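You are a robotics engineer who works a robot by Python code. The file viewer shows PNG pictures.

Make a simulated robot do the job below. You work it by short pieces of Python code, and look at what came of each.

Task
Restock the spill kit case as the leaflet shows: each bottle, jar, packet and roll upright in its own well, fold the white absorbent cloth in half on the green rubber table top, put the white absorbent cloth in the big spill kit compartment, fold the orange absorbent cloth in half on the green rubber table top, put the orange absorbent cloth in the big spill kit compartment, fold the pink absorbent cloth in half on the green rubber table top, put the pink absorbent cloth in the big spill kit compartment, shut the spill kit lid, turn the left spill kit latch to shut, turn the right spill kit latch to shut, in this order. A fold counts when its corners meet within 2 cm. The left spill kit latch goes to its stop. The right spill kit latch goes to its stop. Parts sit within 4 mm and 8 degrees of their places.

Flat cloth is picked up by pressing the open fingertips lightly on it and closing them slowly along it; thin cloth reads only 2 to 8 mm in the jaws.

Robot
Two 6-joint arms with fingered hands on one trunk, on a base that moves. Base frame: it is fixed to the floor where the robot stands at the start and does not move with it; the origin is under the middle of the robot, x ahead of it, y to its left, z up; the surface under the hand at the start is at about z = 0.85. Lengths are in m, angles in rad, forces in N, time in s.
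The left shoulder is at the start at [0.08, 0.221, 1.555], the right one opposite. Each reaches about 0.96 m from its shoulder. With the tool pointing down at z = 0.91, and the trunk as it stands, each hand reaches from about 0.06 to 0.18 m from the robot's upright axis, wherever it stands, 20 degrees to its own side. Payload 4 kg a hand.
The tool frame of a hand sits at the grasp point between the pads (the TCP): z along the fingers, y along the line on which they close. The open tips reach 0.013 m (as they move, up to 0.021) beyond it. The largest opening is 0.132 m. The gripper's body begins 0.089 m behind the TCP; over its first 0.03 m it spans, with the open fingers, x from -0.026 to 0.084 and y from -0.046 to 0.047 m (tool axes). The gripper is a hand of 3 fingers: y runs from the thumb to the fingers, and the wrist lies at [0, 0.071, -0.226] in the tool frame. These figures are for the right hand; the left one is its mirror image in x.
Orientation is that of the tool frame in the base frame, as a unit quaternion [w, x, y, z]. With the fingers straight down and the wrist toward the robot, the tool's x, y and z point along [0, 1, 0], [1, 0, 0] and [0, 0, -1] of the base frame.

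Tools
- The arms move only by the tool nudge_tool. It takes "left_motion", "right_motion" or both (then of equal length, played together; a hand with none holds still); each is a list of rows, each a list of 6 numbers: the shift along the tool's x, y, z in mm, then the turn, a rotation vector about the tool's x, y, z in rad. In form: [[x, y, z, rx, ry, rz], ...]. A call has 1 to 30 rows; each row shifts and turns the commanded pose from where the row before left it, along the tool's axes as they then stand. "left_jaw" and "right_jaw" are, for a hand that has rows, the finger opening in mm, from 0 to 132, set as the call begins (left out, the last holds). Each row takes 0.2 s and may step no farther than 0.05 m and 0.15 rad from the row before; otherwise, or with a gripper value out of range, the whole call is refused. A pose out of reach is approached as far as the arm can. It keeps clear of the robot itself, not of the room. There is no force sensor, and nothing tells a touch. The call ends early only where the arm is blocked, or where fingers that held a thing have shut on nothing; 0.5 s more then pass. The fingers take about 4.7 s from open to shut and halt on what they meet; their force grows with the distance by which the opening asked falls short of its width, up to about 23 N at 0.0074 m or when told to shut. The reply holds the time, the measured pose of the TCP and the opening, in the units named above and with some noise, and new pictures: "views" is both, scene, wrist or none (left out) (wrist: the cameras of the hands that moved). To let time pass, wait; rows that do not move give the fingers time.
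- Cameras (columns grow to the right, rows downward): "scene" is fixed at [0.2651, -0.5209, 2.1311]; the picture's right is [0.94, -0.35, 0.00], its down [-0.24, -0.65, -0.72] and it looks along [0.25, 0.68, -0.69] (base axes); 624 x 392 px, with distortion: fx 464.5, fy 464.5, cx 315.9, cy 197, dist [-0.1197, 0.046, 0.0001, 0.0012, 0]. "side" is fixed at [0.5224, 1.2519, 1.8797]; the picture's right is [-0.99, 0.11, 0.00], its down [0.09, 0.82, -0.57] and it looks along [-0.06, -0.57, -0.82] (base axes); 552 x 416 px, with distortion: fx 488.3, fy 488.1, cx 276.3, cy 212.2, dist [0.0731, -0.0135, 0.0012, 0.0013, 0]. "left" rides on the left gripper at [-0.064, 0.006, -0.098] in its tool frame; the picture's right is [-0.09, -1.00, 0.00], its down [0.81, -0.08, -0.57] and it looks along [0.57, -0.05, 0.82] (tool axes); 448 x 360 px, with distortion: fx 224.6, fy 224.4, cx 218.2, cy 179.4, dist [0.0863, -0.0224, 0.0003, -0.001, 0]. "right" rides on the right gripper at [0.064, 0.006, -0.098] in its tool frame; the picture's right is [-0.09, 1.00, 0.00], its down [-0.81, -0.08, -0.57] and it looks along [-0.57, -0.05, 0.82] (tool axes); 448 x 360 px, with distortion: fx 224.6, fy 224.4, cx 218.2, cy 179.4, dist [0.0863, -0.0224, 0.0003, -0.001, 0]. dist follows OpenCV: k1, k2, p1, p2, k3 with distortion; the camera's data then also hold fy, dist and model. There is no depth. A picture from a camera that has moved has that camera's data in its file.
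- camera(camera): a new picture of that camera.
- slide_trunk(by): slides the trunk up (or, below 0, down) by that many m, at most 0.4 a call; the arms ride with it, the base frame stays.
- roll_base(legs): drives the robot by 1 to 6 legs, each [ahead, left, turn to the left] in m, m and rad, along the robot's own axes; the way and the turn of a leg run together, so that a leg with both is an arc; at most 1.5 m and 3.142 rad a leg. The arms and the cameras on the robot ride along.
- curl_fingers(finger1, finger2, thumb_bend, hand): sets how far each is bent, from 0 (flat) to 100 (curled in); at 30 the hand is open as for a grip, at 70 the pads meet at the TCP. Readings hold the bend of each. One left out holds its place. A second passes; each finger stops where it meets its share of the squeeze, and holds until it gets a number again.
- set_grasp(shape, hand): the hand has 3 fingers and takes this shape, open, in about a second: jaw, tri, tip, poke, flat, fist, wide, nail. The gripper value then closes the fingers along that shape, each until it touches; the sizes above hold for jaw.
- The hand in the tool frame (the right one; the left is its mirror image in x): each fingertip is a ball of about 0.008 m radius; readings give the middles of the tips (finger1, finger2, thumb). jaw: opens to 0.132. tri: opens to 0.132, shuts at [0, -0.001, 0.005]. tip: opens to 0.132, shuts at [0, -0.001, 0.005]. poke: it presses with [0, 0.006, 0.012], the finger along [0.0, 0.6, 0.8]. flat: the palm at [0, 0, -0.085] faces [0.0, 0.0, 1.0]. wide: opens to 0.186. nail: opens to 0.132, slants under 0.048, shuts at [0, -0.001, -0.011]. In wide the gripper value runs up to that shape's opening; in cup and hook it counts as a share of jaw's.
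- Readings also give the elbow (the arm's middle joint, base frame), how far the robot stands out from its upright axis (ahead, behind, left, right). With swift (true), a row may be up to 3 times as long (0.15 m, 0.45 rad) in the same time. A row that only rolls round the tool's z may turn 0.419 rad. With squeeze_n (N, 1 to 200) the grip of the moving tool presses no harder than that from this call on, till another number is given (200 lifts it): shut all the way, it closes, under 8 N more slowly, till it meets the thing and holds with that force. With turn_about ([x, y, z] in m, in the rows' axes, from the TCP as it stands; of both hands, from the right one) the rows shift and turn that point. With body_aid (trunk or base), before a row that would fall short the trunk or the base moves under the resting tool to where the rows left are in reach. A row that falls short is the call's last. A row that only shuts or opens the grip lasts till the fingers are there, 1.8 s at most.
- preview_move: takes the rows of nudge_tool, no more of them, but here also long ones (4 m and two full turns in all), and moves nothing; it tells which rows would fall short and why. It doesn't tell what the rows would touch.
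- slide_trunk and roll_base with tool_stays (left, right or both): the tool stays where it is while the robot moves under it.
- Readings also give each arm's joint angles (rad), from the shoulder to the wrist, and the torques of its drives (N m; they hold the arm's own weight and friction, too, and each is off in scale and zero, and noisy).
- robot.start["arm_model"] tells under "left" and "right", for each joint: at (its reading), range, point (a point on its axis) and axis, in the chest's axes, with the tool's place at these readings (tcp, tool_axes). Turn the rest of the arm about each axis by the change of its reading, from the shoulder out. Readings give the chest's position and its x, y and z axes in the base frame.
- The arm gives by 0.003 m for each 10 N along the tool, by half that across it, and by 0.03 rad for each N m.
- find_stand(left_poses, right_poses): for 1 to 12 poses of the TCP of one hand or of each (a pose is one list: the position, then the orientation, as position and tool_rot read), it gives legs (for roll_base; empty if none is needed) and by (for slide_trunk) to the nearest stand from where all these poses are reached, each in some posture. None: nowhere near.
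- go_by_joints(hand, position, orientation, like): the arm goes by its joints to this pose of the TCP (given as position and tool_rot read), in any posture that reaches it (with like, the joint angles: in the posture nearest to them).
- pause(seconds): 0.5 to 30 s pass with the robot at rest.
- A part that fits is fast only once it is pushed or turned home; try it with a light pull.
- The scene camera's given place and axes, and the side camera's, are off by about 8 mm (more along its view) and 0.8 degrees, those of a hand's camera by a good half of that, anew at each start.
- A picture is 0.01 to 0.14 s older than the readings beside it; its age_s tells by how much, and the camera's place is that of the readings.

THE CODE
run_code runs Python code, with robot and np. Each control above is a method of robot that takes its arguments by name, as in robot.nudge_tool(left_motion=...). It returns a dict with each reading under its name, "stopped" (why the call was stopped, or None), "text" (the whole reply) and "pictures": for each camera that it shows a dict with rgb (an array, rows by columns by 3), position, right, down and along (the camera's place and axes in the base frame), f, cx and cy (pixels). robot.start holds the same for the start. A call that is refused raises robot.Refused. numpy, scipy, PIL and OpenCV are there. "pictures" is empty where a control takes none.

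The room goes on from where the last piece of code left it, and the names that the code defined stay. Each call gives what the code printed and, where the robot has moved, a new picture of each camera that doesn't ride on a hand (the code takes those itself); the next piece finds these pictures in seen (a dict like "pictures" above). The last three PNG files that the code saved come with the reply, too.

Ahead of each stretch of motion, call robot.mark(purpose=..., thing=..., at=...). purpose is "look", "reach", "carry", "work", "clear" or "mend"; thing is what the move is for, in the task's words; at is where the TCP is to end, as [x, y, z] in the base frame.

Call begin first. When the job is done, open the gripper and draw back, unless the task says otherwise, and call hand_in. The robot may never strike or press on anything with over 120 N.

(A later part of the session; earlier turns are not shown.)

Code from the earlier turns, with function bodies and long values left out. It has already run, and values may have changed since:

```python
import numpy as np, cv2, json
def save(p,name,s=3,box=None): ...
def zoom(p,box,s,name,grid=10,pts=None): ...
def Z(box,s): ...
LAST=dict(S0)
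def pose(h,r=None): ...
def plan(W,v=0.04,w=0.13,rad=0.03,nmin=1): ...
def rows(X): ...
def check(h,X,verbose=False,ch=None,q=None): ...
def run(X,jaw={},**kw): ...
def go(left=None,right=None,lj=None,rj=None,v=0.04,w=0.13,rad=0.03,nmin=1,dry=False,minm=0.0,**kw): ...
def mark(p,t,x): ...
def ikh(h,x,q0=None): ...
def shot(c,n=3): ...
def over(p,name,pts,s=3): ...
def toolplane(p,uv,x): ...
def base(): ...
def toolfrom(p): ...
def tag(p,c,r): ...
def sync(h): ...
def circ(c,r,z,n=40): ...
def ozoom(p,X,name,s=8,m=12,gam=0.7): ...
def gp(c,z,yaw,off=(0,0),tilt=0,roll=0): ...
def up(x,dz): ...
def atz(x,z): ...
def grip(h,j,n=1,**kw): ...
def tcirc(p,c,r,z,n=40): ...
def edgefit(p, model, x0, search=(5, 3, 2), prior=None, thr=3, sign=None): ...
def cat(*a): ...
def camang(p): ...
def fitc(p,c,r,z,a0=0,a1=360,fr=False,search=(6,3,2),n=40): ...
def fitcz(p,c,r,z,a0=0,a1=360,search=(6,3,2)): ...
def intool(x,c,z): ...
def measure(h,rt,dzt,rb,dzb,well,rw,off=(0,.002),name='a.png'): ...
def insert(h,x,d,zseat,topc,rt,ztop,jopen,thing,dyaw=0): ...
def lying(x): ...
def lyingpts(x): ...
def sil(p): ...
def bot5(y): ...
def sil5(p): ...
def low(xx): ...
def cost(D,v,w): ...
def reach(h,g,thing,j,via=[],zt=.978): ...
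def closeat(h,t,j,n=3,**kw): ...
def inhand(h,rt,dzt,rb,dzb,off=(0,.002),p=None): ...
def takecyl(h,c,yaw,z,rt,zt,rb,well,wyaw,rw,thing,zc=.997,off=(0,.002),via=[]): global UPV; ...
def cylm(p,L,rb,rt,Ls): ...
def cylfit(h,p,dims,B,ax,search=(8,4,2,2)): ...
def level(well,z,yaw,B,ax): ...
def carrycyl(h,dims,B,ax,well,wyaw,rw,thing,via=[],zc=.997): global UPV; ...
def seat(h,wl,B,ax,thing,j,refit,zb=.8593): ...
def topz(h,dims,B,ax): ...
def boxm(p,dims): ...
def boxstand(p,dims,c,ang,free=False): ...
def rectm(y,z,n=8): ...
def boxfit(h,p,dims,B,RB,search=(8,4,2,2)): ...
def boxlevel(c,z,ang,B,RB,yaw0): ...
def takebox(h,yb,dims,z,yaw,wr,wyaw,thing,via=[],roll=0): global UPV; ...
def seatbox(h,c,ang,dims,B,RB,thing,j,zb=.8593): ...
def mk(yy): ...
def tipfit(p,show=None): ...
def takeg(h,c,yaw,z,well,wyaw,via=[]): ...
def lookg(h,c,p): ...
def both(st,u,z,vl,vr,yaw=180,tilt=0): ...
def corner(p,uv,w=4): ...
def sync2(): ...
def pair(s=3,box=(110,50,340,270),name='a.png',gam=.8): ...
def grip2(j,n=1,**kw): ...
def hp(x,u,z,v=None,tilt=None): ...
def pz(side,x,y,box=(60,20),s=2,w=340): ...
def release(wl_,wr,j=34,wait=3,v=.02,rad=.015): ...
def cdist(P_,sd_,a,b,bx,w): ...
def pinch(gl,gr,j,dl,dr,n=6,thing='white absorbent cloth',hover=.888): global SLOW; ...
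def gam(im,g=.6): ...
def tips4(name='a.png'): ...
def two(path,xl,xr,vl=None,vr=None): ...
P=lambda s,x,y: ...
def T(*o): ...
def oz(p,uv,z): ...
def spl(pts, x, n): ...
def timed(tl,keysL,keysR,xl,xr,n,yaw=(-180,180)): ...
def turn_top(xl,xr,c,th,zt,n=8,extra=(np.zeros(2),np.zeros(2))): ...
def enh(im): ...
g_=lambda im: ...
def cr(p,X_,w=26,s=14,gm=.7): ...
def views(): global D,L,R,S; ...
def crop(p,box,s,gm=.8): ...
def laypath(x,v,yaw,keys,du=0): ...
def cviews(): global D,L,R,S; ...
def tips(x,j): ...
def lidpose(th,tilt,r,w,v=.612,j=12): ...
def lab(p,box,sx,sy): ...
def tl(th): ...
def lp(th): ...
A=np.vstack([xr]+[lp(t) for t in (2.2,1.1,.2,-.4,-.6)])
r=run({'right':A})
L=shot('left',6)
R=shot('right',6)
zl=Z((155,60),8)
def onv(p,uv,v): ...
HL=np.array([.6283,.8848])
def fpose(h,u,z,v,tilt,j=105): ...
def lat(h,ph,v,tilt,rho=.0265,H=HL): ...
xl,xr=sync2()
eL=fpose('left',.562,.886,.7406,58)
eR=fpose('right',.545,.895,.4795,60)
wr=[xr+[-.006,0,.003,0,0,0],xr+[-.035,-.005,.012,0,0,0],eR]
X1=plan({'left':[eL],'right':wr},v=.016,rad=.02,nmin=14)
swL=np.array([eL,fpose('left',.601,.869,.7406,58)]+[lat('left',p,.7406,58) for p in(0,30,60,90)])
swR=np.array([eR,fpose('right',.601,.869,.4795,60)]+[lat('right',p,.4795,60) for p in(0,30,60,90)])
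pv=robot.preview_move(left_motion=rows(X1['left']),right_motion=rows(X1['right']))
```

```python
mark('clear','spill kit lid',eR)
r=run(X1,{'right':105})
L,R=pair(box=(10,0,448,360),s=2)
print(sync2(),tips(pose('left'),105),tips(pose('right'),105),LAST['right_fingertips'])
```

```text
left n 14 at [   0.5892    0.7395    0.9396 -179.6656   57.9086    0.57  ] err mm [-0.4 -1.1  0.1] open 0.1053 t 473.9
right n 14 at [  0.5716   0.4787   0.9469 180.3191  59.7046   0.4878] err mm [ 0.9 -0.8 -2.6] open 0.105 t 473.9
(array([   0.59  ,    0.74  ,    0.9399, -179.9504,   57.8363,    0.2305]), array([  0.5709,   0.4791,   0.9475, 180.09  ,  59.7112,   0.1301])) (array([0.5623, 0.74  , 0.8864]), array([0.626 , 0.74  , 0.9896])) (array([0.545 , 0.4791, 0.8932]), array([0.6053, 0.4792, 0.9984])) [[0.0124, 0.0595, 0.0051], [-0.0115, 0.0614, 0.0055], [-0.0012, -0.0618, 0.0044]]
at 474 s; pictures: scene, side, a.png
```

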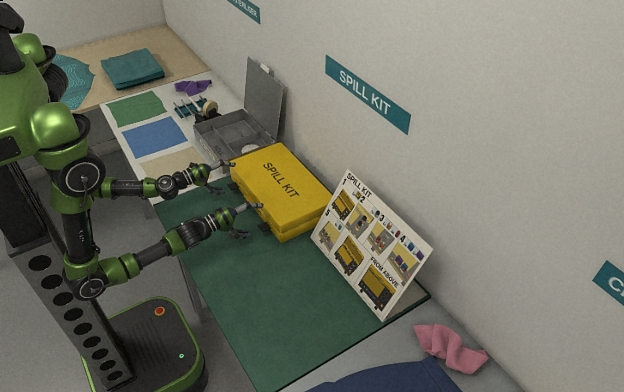

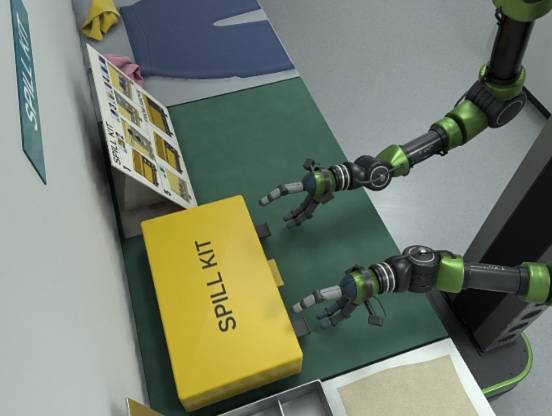

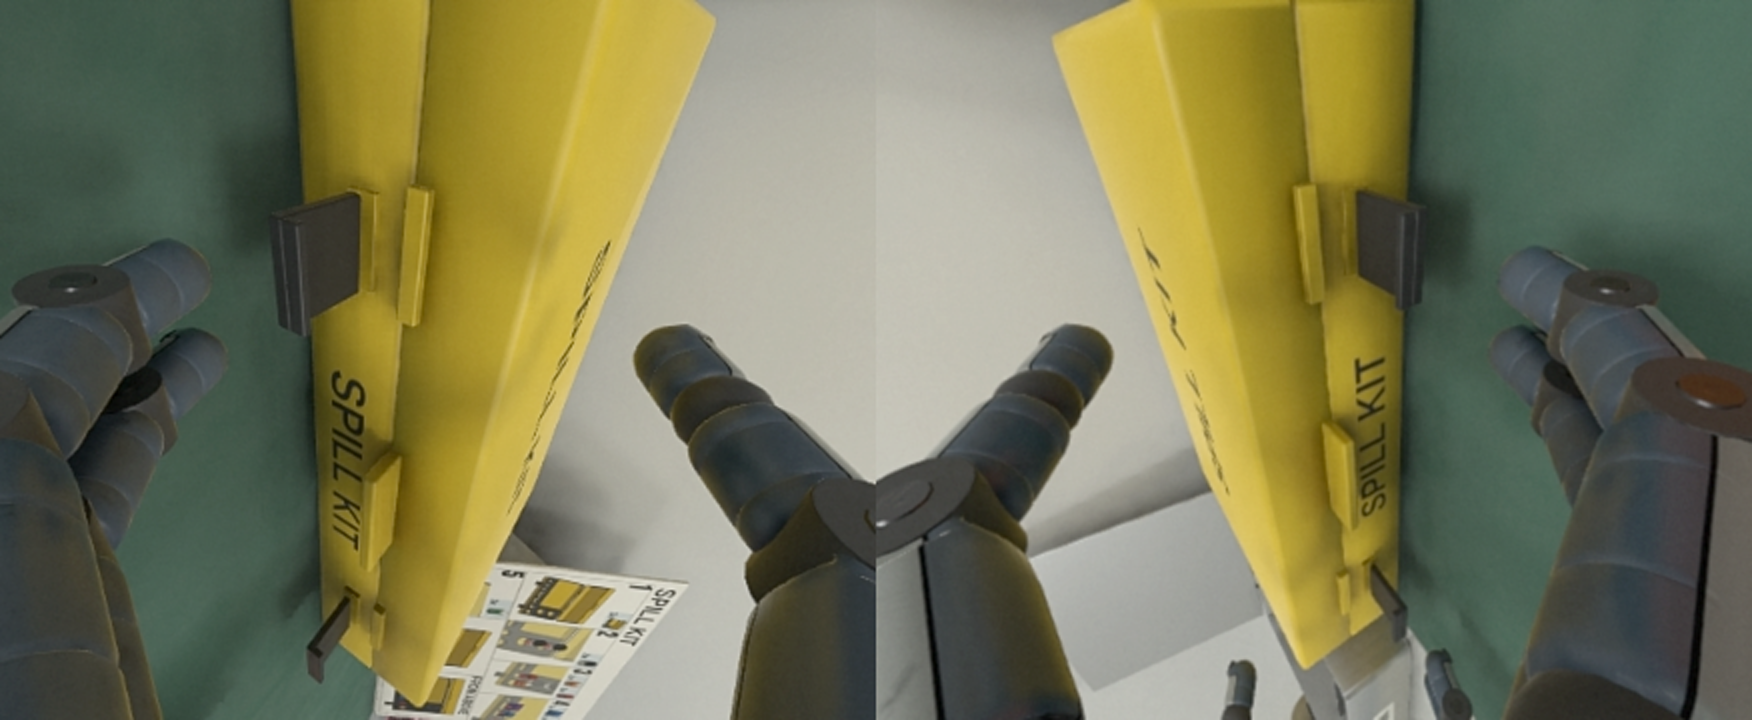

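```python
xl,xr=sync2();SLOW=None
end=lat('left',90,.7406,58)+[.0012,0,0,0,0,0]
wl_=[fpose('left',.601,.8688,.7406,58)]+[lat('left',p,.7406,58) for p in(0,15,30,45,60,75)]+[end]
mark('work','left spill kit latch',end)
r=go(left=wl_,v=.0075,rad=.005)
print(r['left_fingertips'],r['left_bend'],tips(pose('left'),105))
L,R=pair(box=(10,0,448,360),s=2)
save(np.hstack([crop(L,(60,70,200,210),6,.7),crop(R,(205,260,295,350),9.333,.7)[:840,:840]]),'b.png',1)
D=shot('side',3);zoom(D,(255,285,345,365),10,'c.png')
```

```text
left n 15 at [   0.6451    0.7404    0.9638 -179.9221   57.885    -0.2263] err mm [-2.1 -0.2 -1. ] open 0.1059 t 477.5
[[-0.0116, 0.0623, 0.0048], [0.0125, 0.0613, 0.0046], [-0.0003, -0.0613, 0.0051]] [37.0, 37.0, 38.0] (array([0.6175, 0.7404, 0.9103]), array([0.6811, 0.7405, 1.0136]))
at 478 s; pictures: scene, side, a.png, b.png, c.png
```

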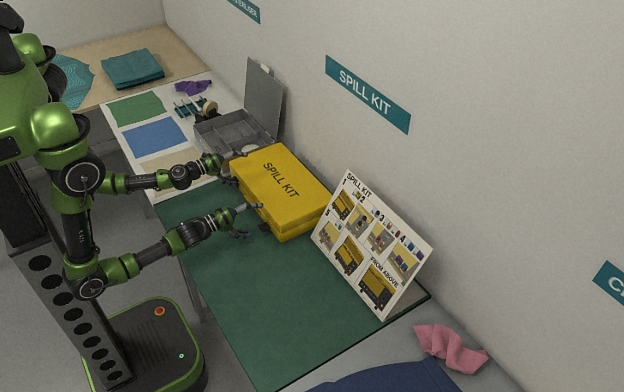

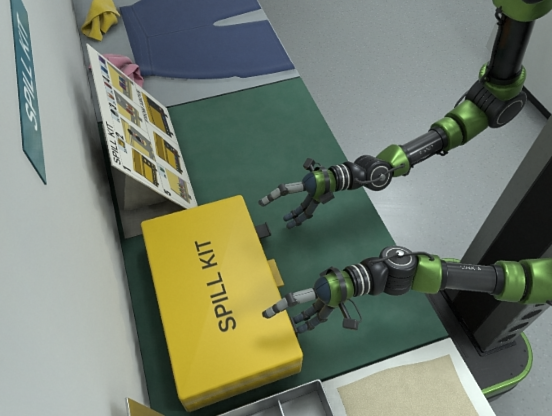

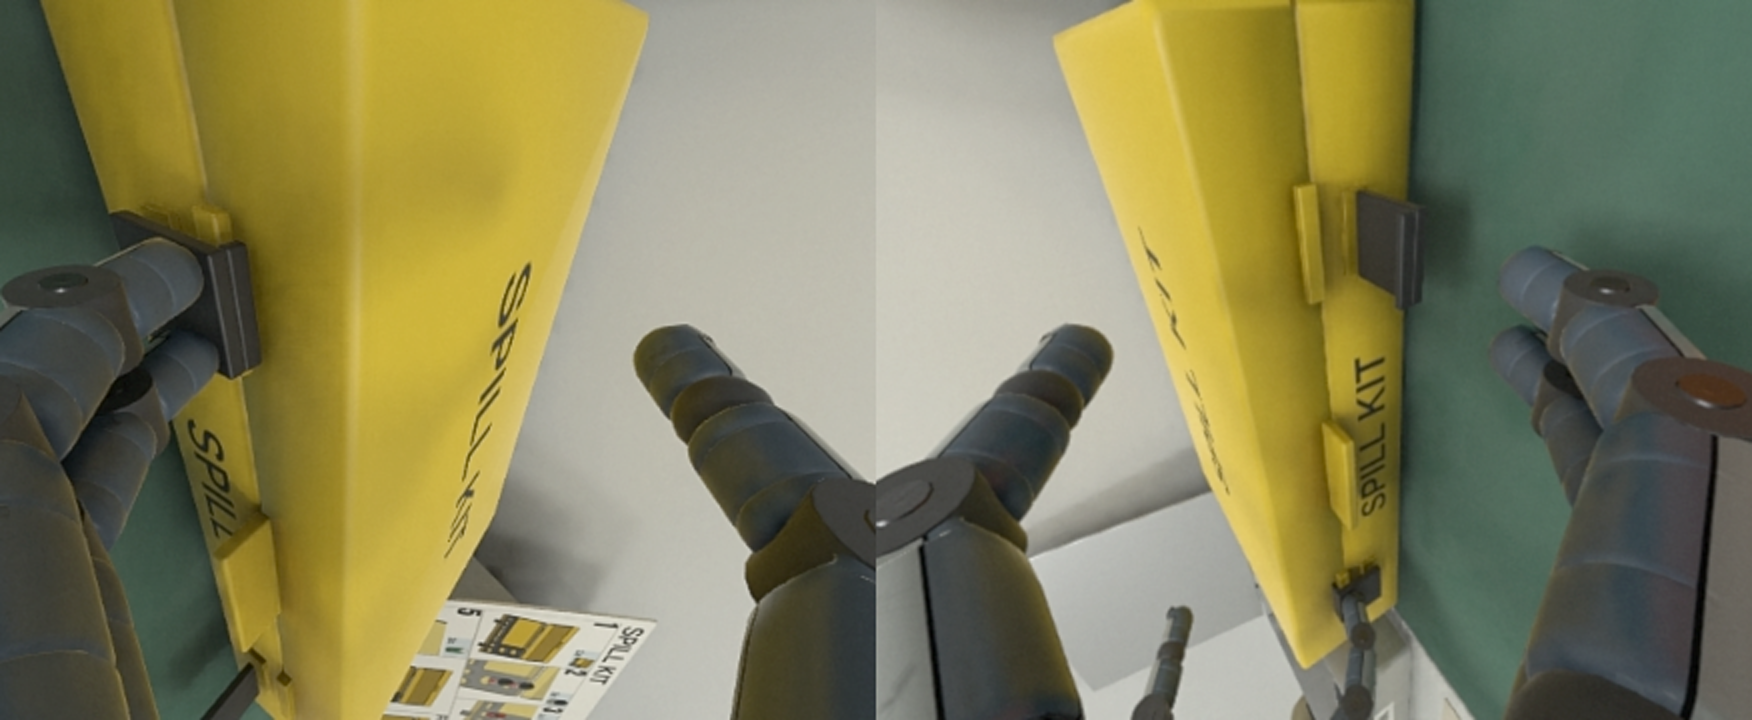

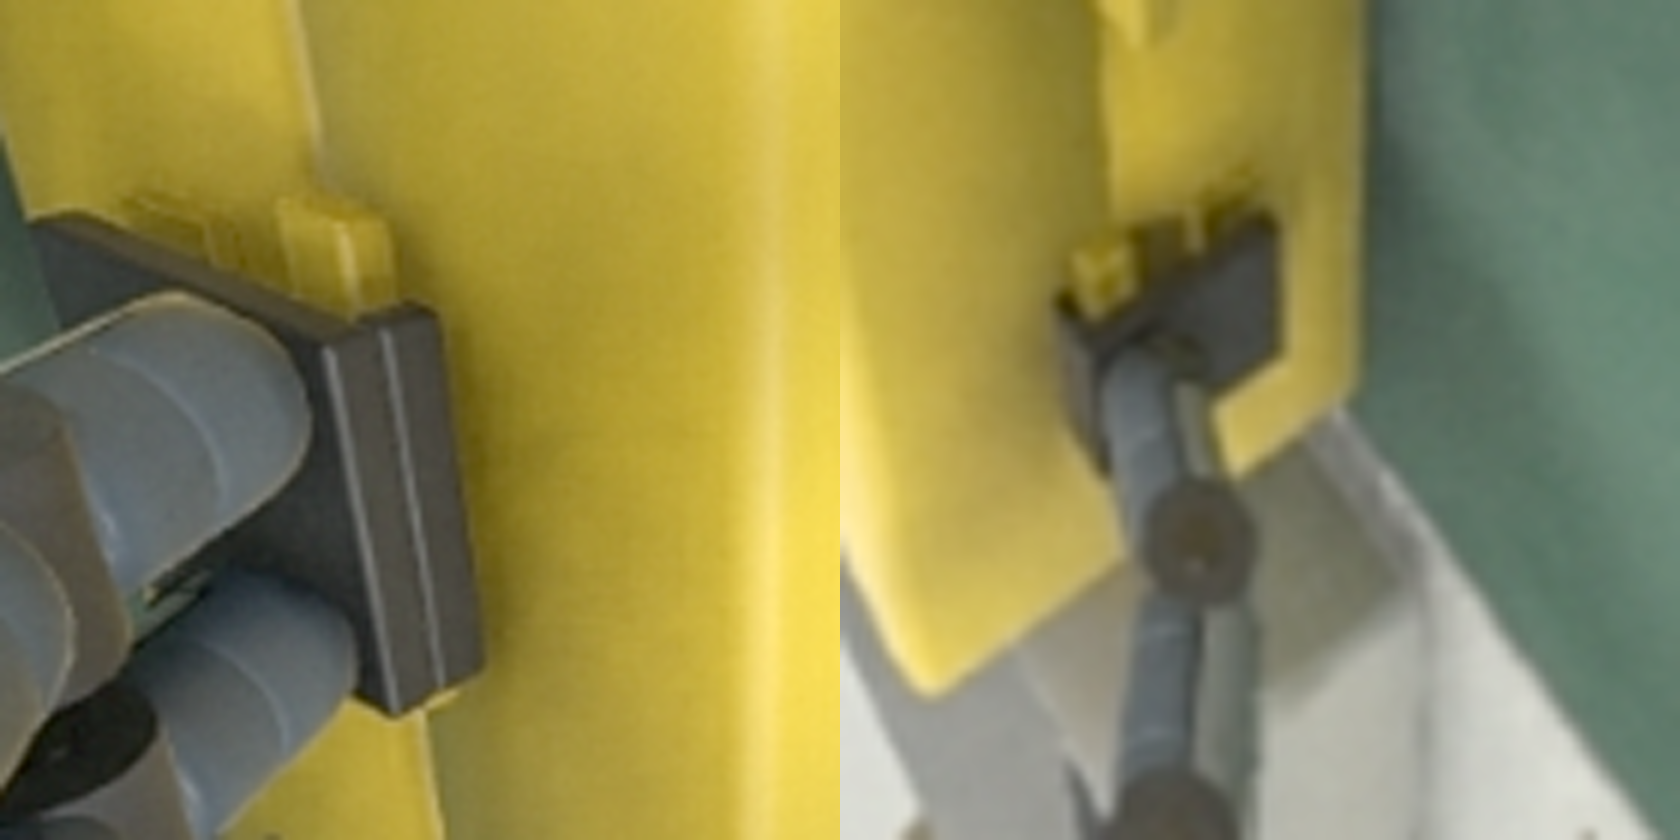

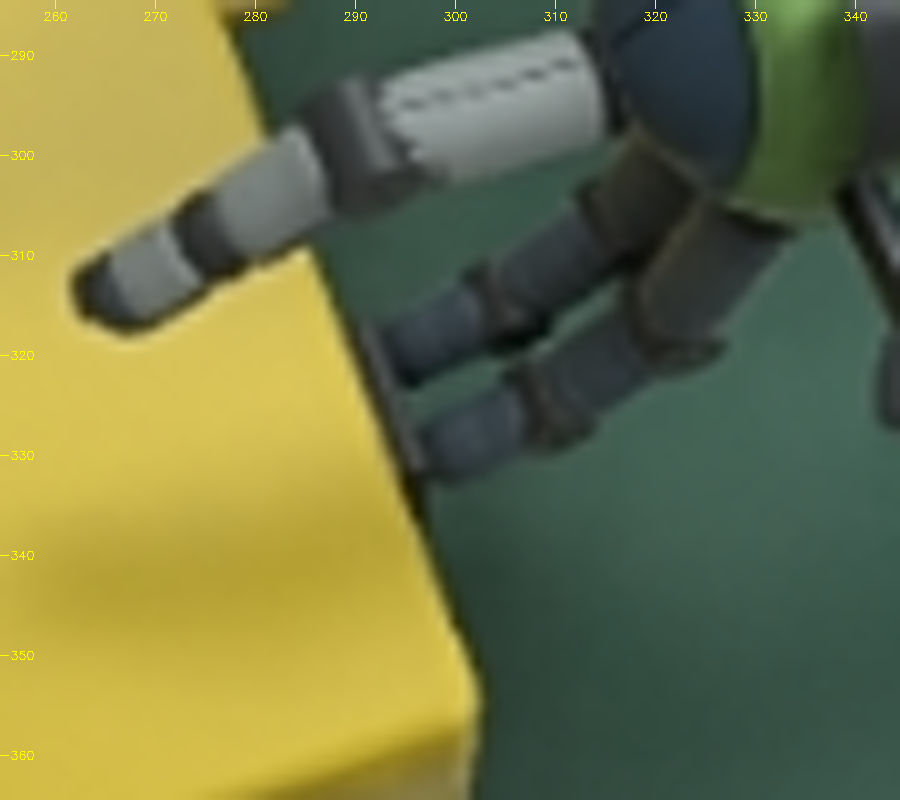

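```python
L=shot('left',6)
zoom(L,(55,90,150,200),10,'a.png')
z6=Z((60,70),6)
for nm,p in(('hinge end outer',(30,222)),('hinge end inner',(78,212)),('tip outer',(328,347)),('tip inner',(382,330)),('lip end top',(438,316)),('lip end bottom',(415,302))):
    print(nm,onv(L,z6(*p),.7587))
for nm,p in(('tip outer',(395,714)),('lip end top',(484,666))):print(nm,onv(L,z6(*p),.7226))
for nm,p in(('catch front bottom',(280,200)),('catch front top',(340,222)),('catch wall top',(385,215))):print(nm,onv(L,z6(*p),.7625))
print(sync('left'))
```

```text
hinge end outer [0.6225 0.7587 0.8827]
hinge end inner [0.6264 0.7587 0.8824]
tip outer [0.6225 0.7587 0.918 ]
tip inner [0.6271 0.7587 0.918 ]
lip end top [0.632  0.7587 0.9184]
lip end bottom [0.6327 0.7587 0.9149]
tip outer [0.624  0.7226 0.9153]
lip end top [0.6339 0.7226 0.9156]
catch front bottom [0.6337 0.7625 0.899 ]
catch front top [0.6337 0.7625 0.906 ]
catch wall top [0.6375 0.7625 0.9066]
[   0.6458    0.7408    0.964  -180.1744   57.8472   -0.5898]
at 478 s; pictures: a.png
```

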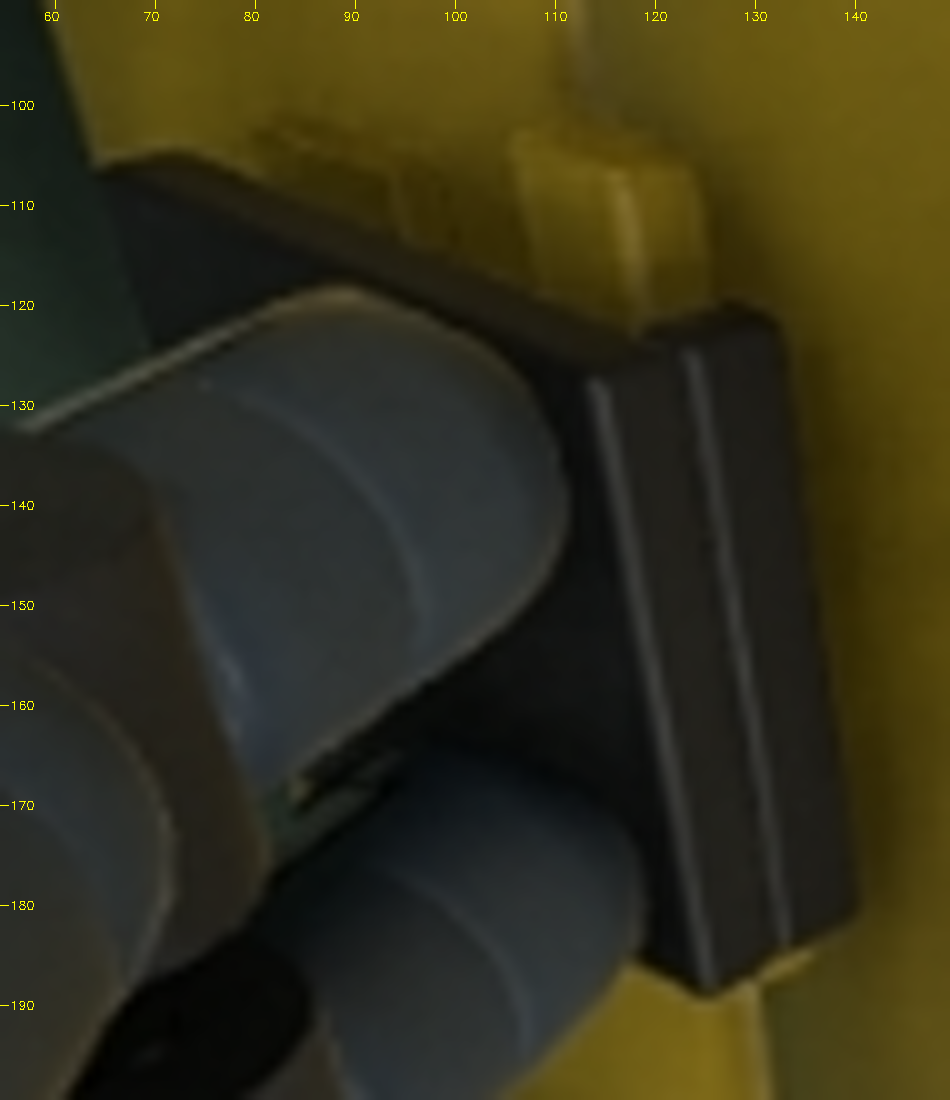

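```python
La=L;Ra=shot('right',6)
xl=sync('left')
mark('work','left spill kit latch',xl+[.0018,0,0,0,0,0])
r=run({'left':np.array([xl,xl+[.001,0,0,0,0,0],xl+[.0018,0,0,0,0,0]])})
print(r['left_fingertips'],r['left_bend'])
L=shot('left',6);R=shot('right',6)
save(np.hstack([crop(La,(55,90,150,200),8,.7),crop(L,(55,90,150,200),8,.7)]),'a.png',1)
save(np.hstack([crop(Ra,(215,270,275,340),13,.7),crop(R,(215,270,275,340),13,.7)]),'b.png',1)
```

```text
left n 2 at [   0.6456    0.7406    0.9639 -179.6748   57.685     0.0735] err mm [-2.  -0.2 -0.1] open 0.1066 t 478.6
[[-0.0116, 0.0623, 0.0048], [0.0125, 0.0613, 0.0046], [-0.0003, -0.0613, 0.0051]] [37.0, 37.0, 38.0]
at 479 s; pictures: scene, side, a.png, b.png
```

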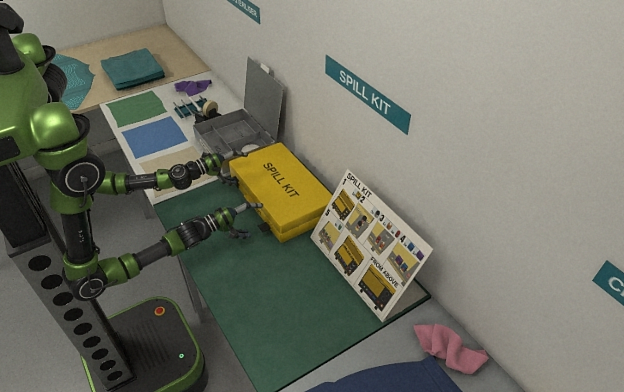

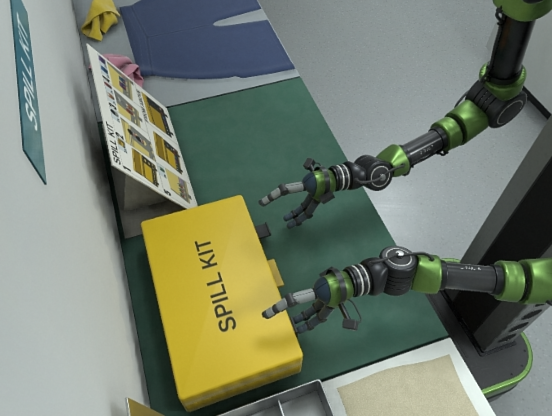

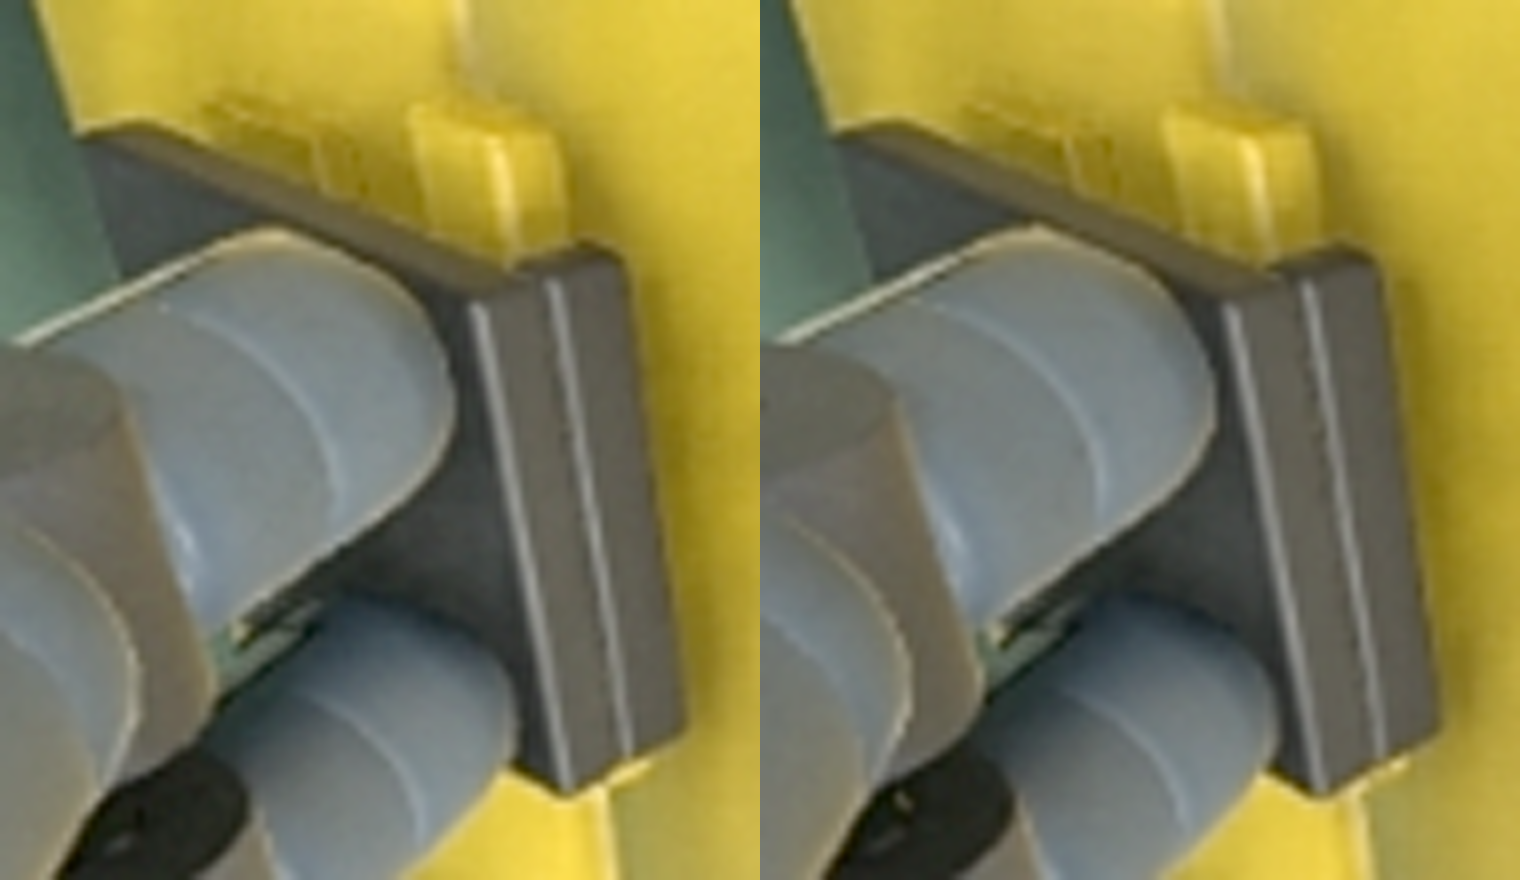

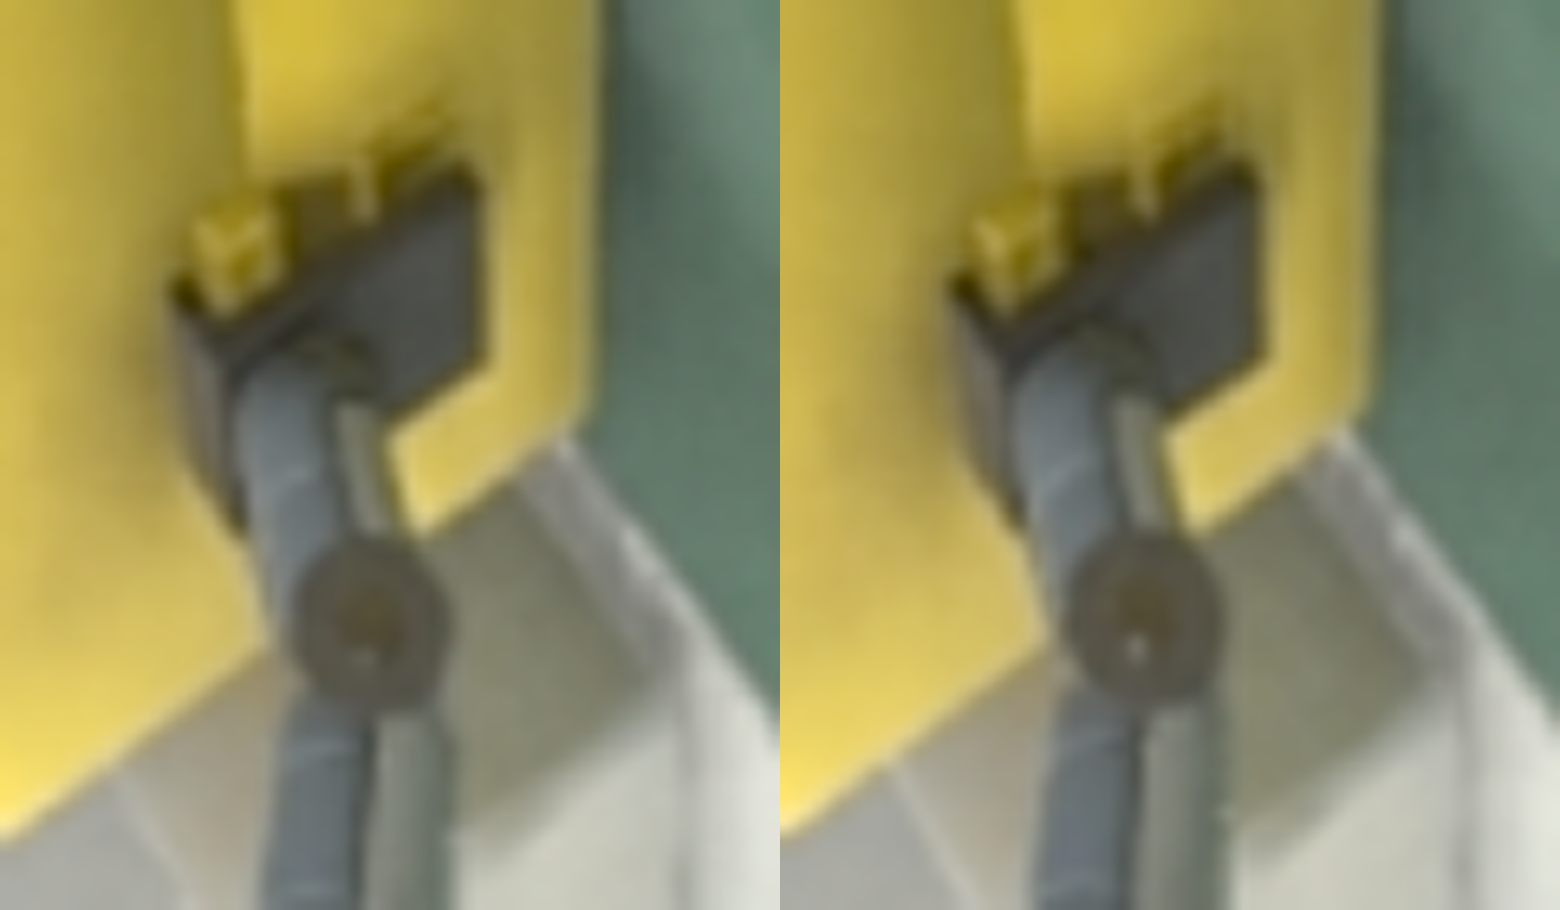

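```python
xl,xr=sync2();SLOW=None
backL=xl+[-.085,0,.012,0,0,0]
mark('clear','left spill kit latch',backL)
r=go(left=[xl+[-.02,0,0,0,0,0],backL],right=[fpose('right',.572,.882,.4795,60)],v=.016,rad=.015)
L,R=pair(box=(10,0,448,360),s=2)
L=shot('left',5);R=shot('right',5)
save(np.hstack([crop(L,(120,60,220,190),7,.7),crop(R,(210,80,310,210),7,.7)]),'b.png',1)
save(np.hstack([crop(R,(200,270,270,340),12,.7),crop(L,(130,280,200,350),12,.7)]),'c.png',1)
```

```text
left n 8 at [   0.5629    0.7411    0.9748 -179.4447   58.2198    0.2644] err mm [ 1.6  0.1 -1.4] open 0.1062 t 480.6
right n 8 at [  0.5983   0.4789   0.9358 180.4083  59.7662   0.6424] err mm [ 0.6 -0.6 -0.7] open 0.105 t 480.6
at 481 s; pictures: scene, side, a.png, b.png, c.png
```

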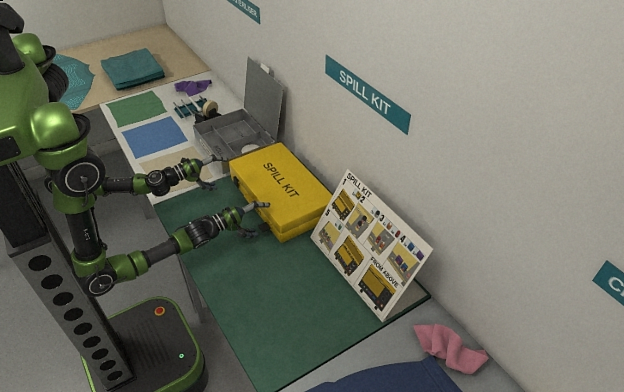

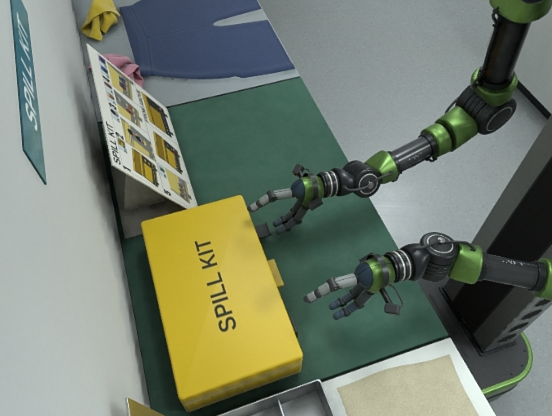

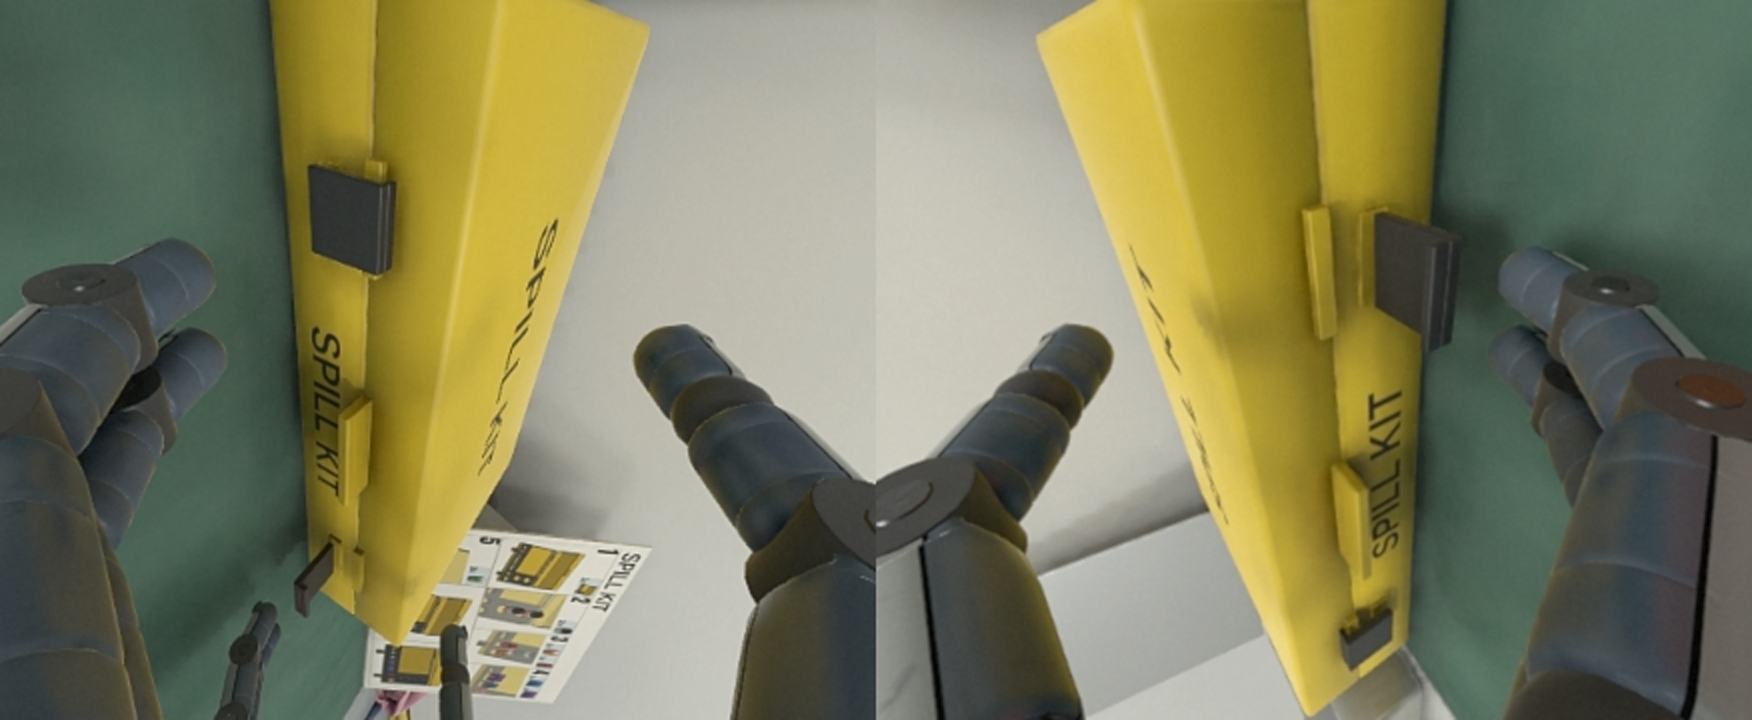

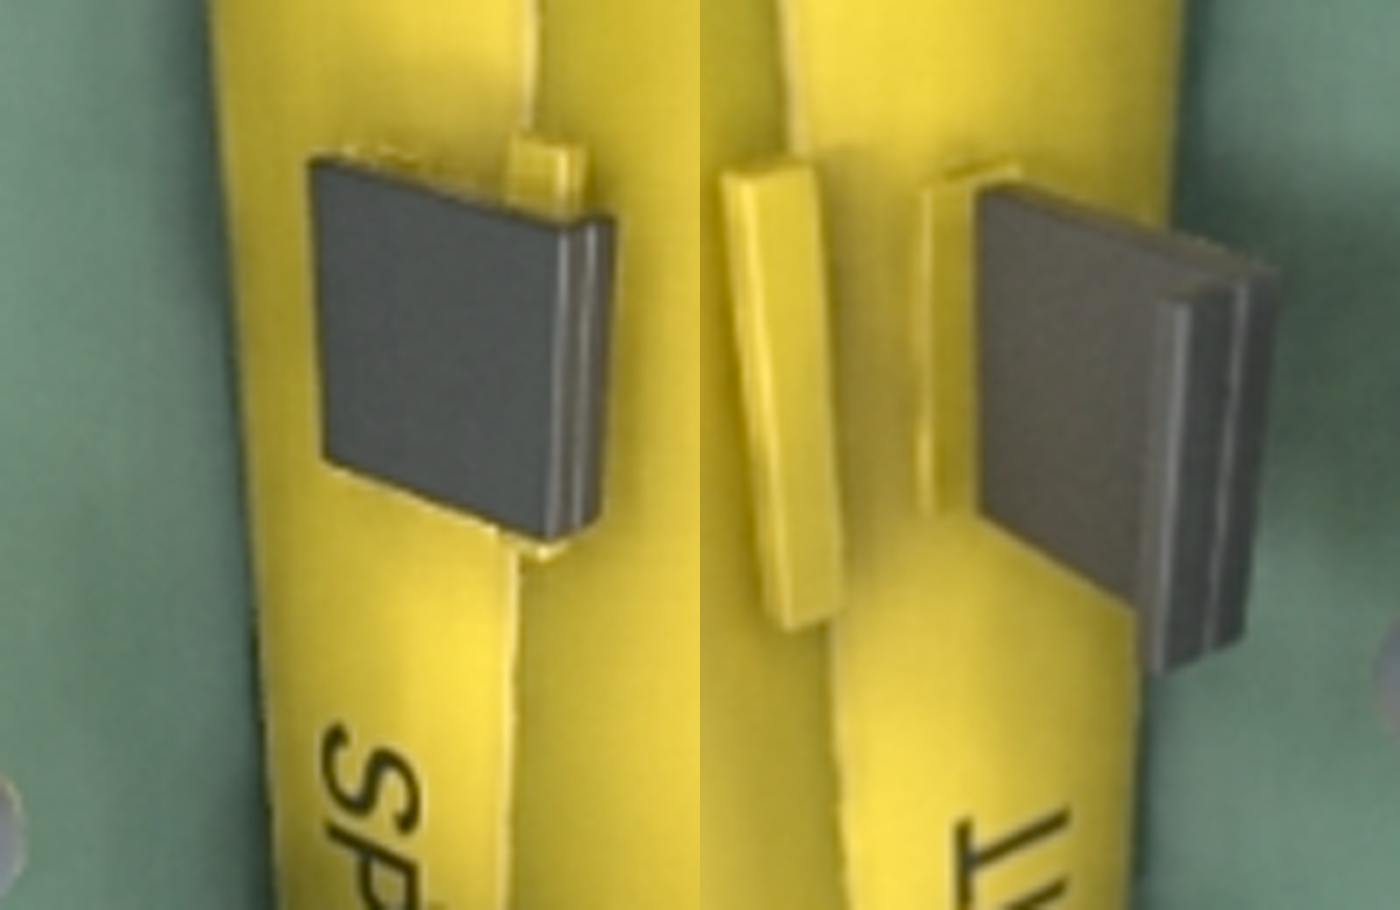

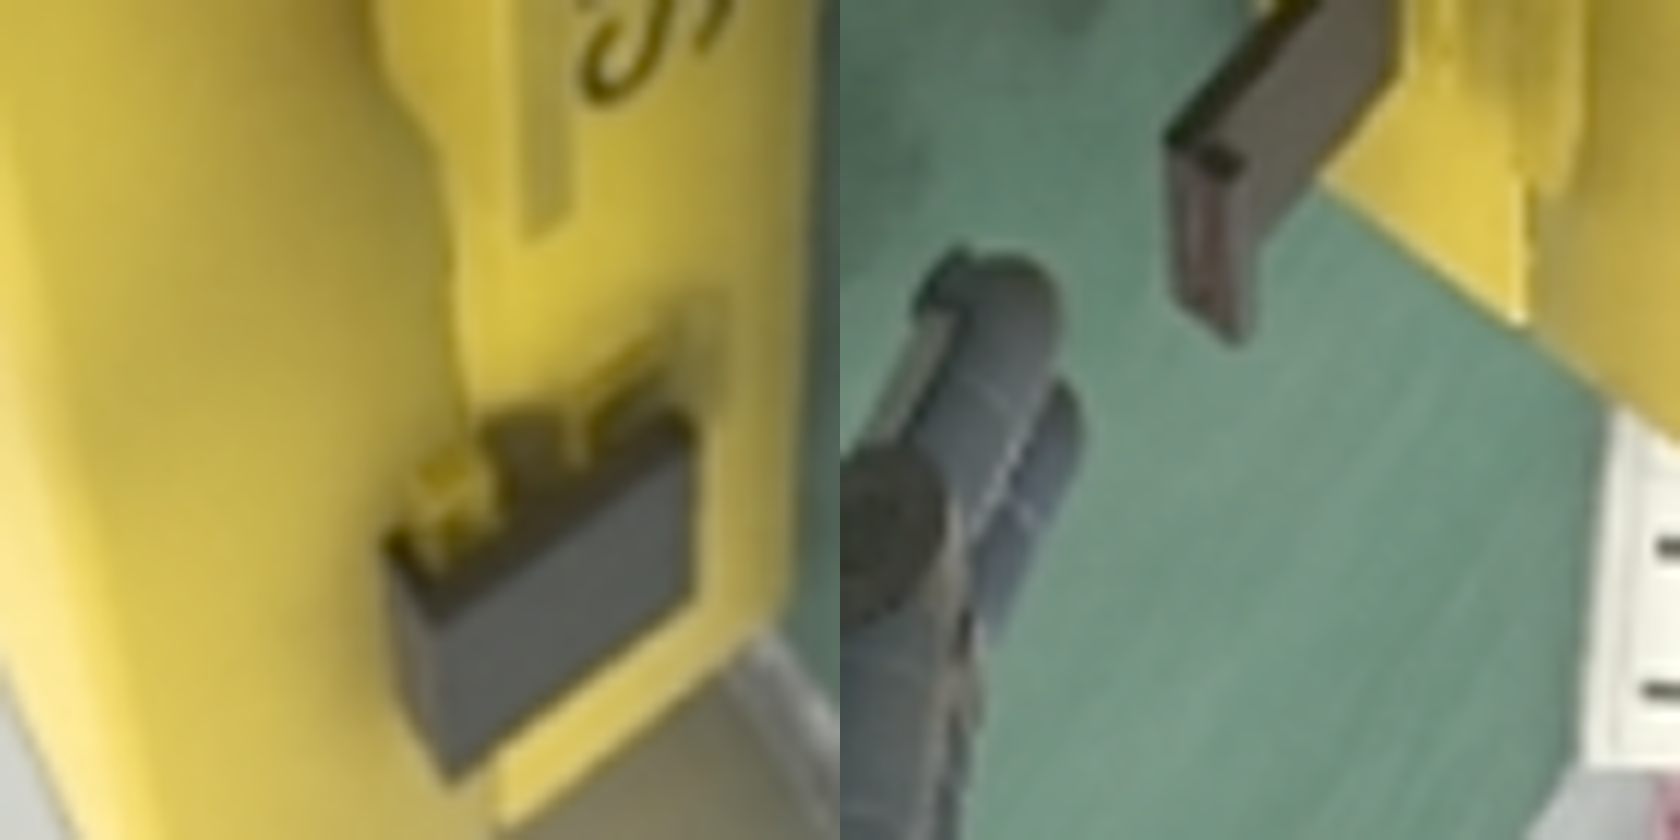

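```python
za=Z((120,60),7);zb=lambda x,y:Z((210,80),7)(x-700,y);zc=Z((200,270),12);zd_=lambda x,y:Z((130,280),12)(x-840,y)
print('left latch outer face, bottom/top',T((L,za(324,460)),(R,zc(697,440))),T((L,za(548,541)),(R,zc(435,628))))
print('far side',T((L,za(311,165)),(R,zc(694,600))),T((L,za(563,232)),(R,zc(452,785))))
a=T((R,zb(1245,635)),(L,zd_(1165,140)));b=T((R,zb(1278,272)),(L,zd_(1172,295)));print('right flap tip',a,b)
xr=sync('right')
vr=float((a[0][1]+b[0][1])/2);du=float((a[0][0]+b[0][0])/2-.5932);print(vr,du)
assert abs(vr-.4795)<.005 and abs(du)<.003
HR=HL+[du,0]
end=lat('right',90,vr,60,H=HR)+[.0015,0,0,0,0,0]
wr=[fpose('right',.601+du,.8688,vr,60)]+[lat('right',p,vr,60,H=HR) for p in(0,15,30,45,60,75)]+[end]
mark('work','right spill kit latch',end)
r=go(right=wr,v=.0075,rad=.005)
print(r['right_fingertips'],r['right_bend'],tips(pose('right'),105))
L,R=pair(box=(10,0,448,360),s=2)
R=shot('right',5);save(crop(R,(275,90,385,210),8,.7),'b.png',1)
```

```text
left latch outer face, bottom/top (array([0.6222, 0.7238, 0.8823]), [0.3, 0.3]) (array([0.6224, 0.7238, 0.9164]), [0.2, 0.2])
far side (array([0.6219, 0.7581, 0.8828]), [0.3, 0.3]) (array([0.6221, 0.7585, 0.9167]), [0.0, 0.0])
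right flap tip (array([0.5943, 0.4982, 0.8817]), [0.2, 0.2]) (array([0.5951, 0.4636, 0.8808]), [0.9, 0.9])
0.4809 0.0015000000000000568
right n 13 at [  0.6456   0.4801   0.965  179.8121  59.807   -0.0717] err mm [-1.6 -0.8 -0.8] open 0.1053 t 483.8
[[0.0121, 0.0633, 0.0054], [-0.0122, 0.0634, 0.006], [-0.0012, -0.0618, 0.0044]] [37.0, 37.0, 39.0] (array([0.6197, 0.4802, 0.9106]), array([0.6799, 0.48  , 1.016 ]))
at 484 s; pictures: scene, side, a.png, b.png
```

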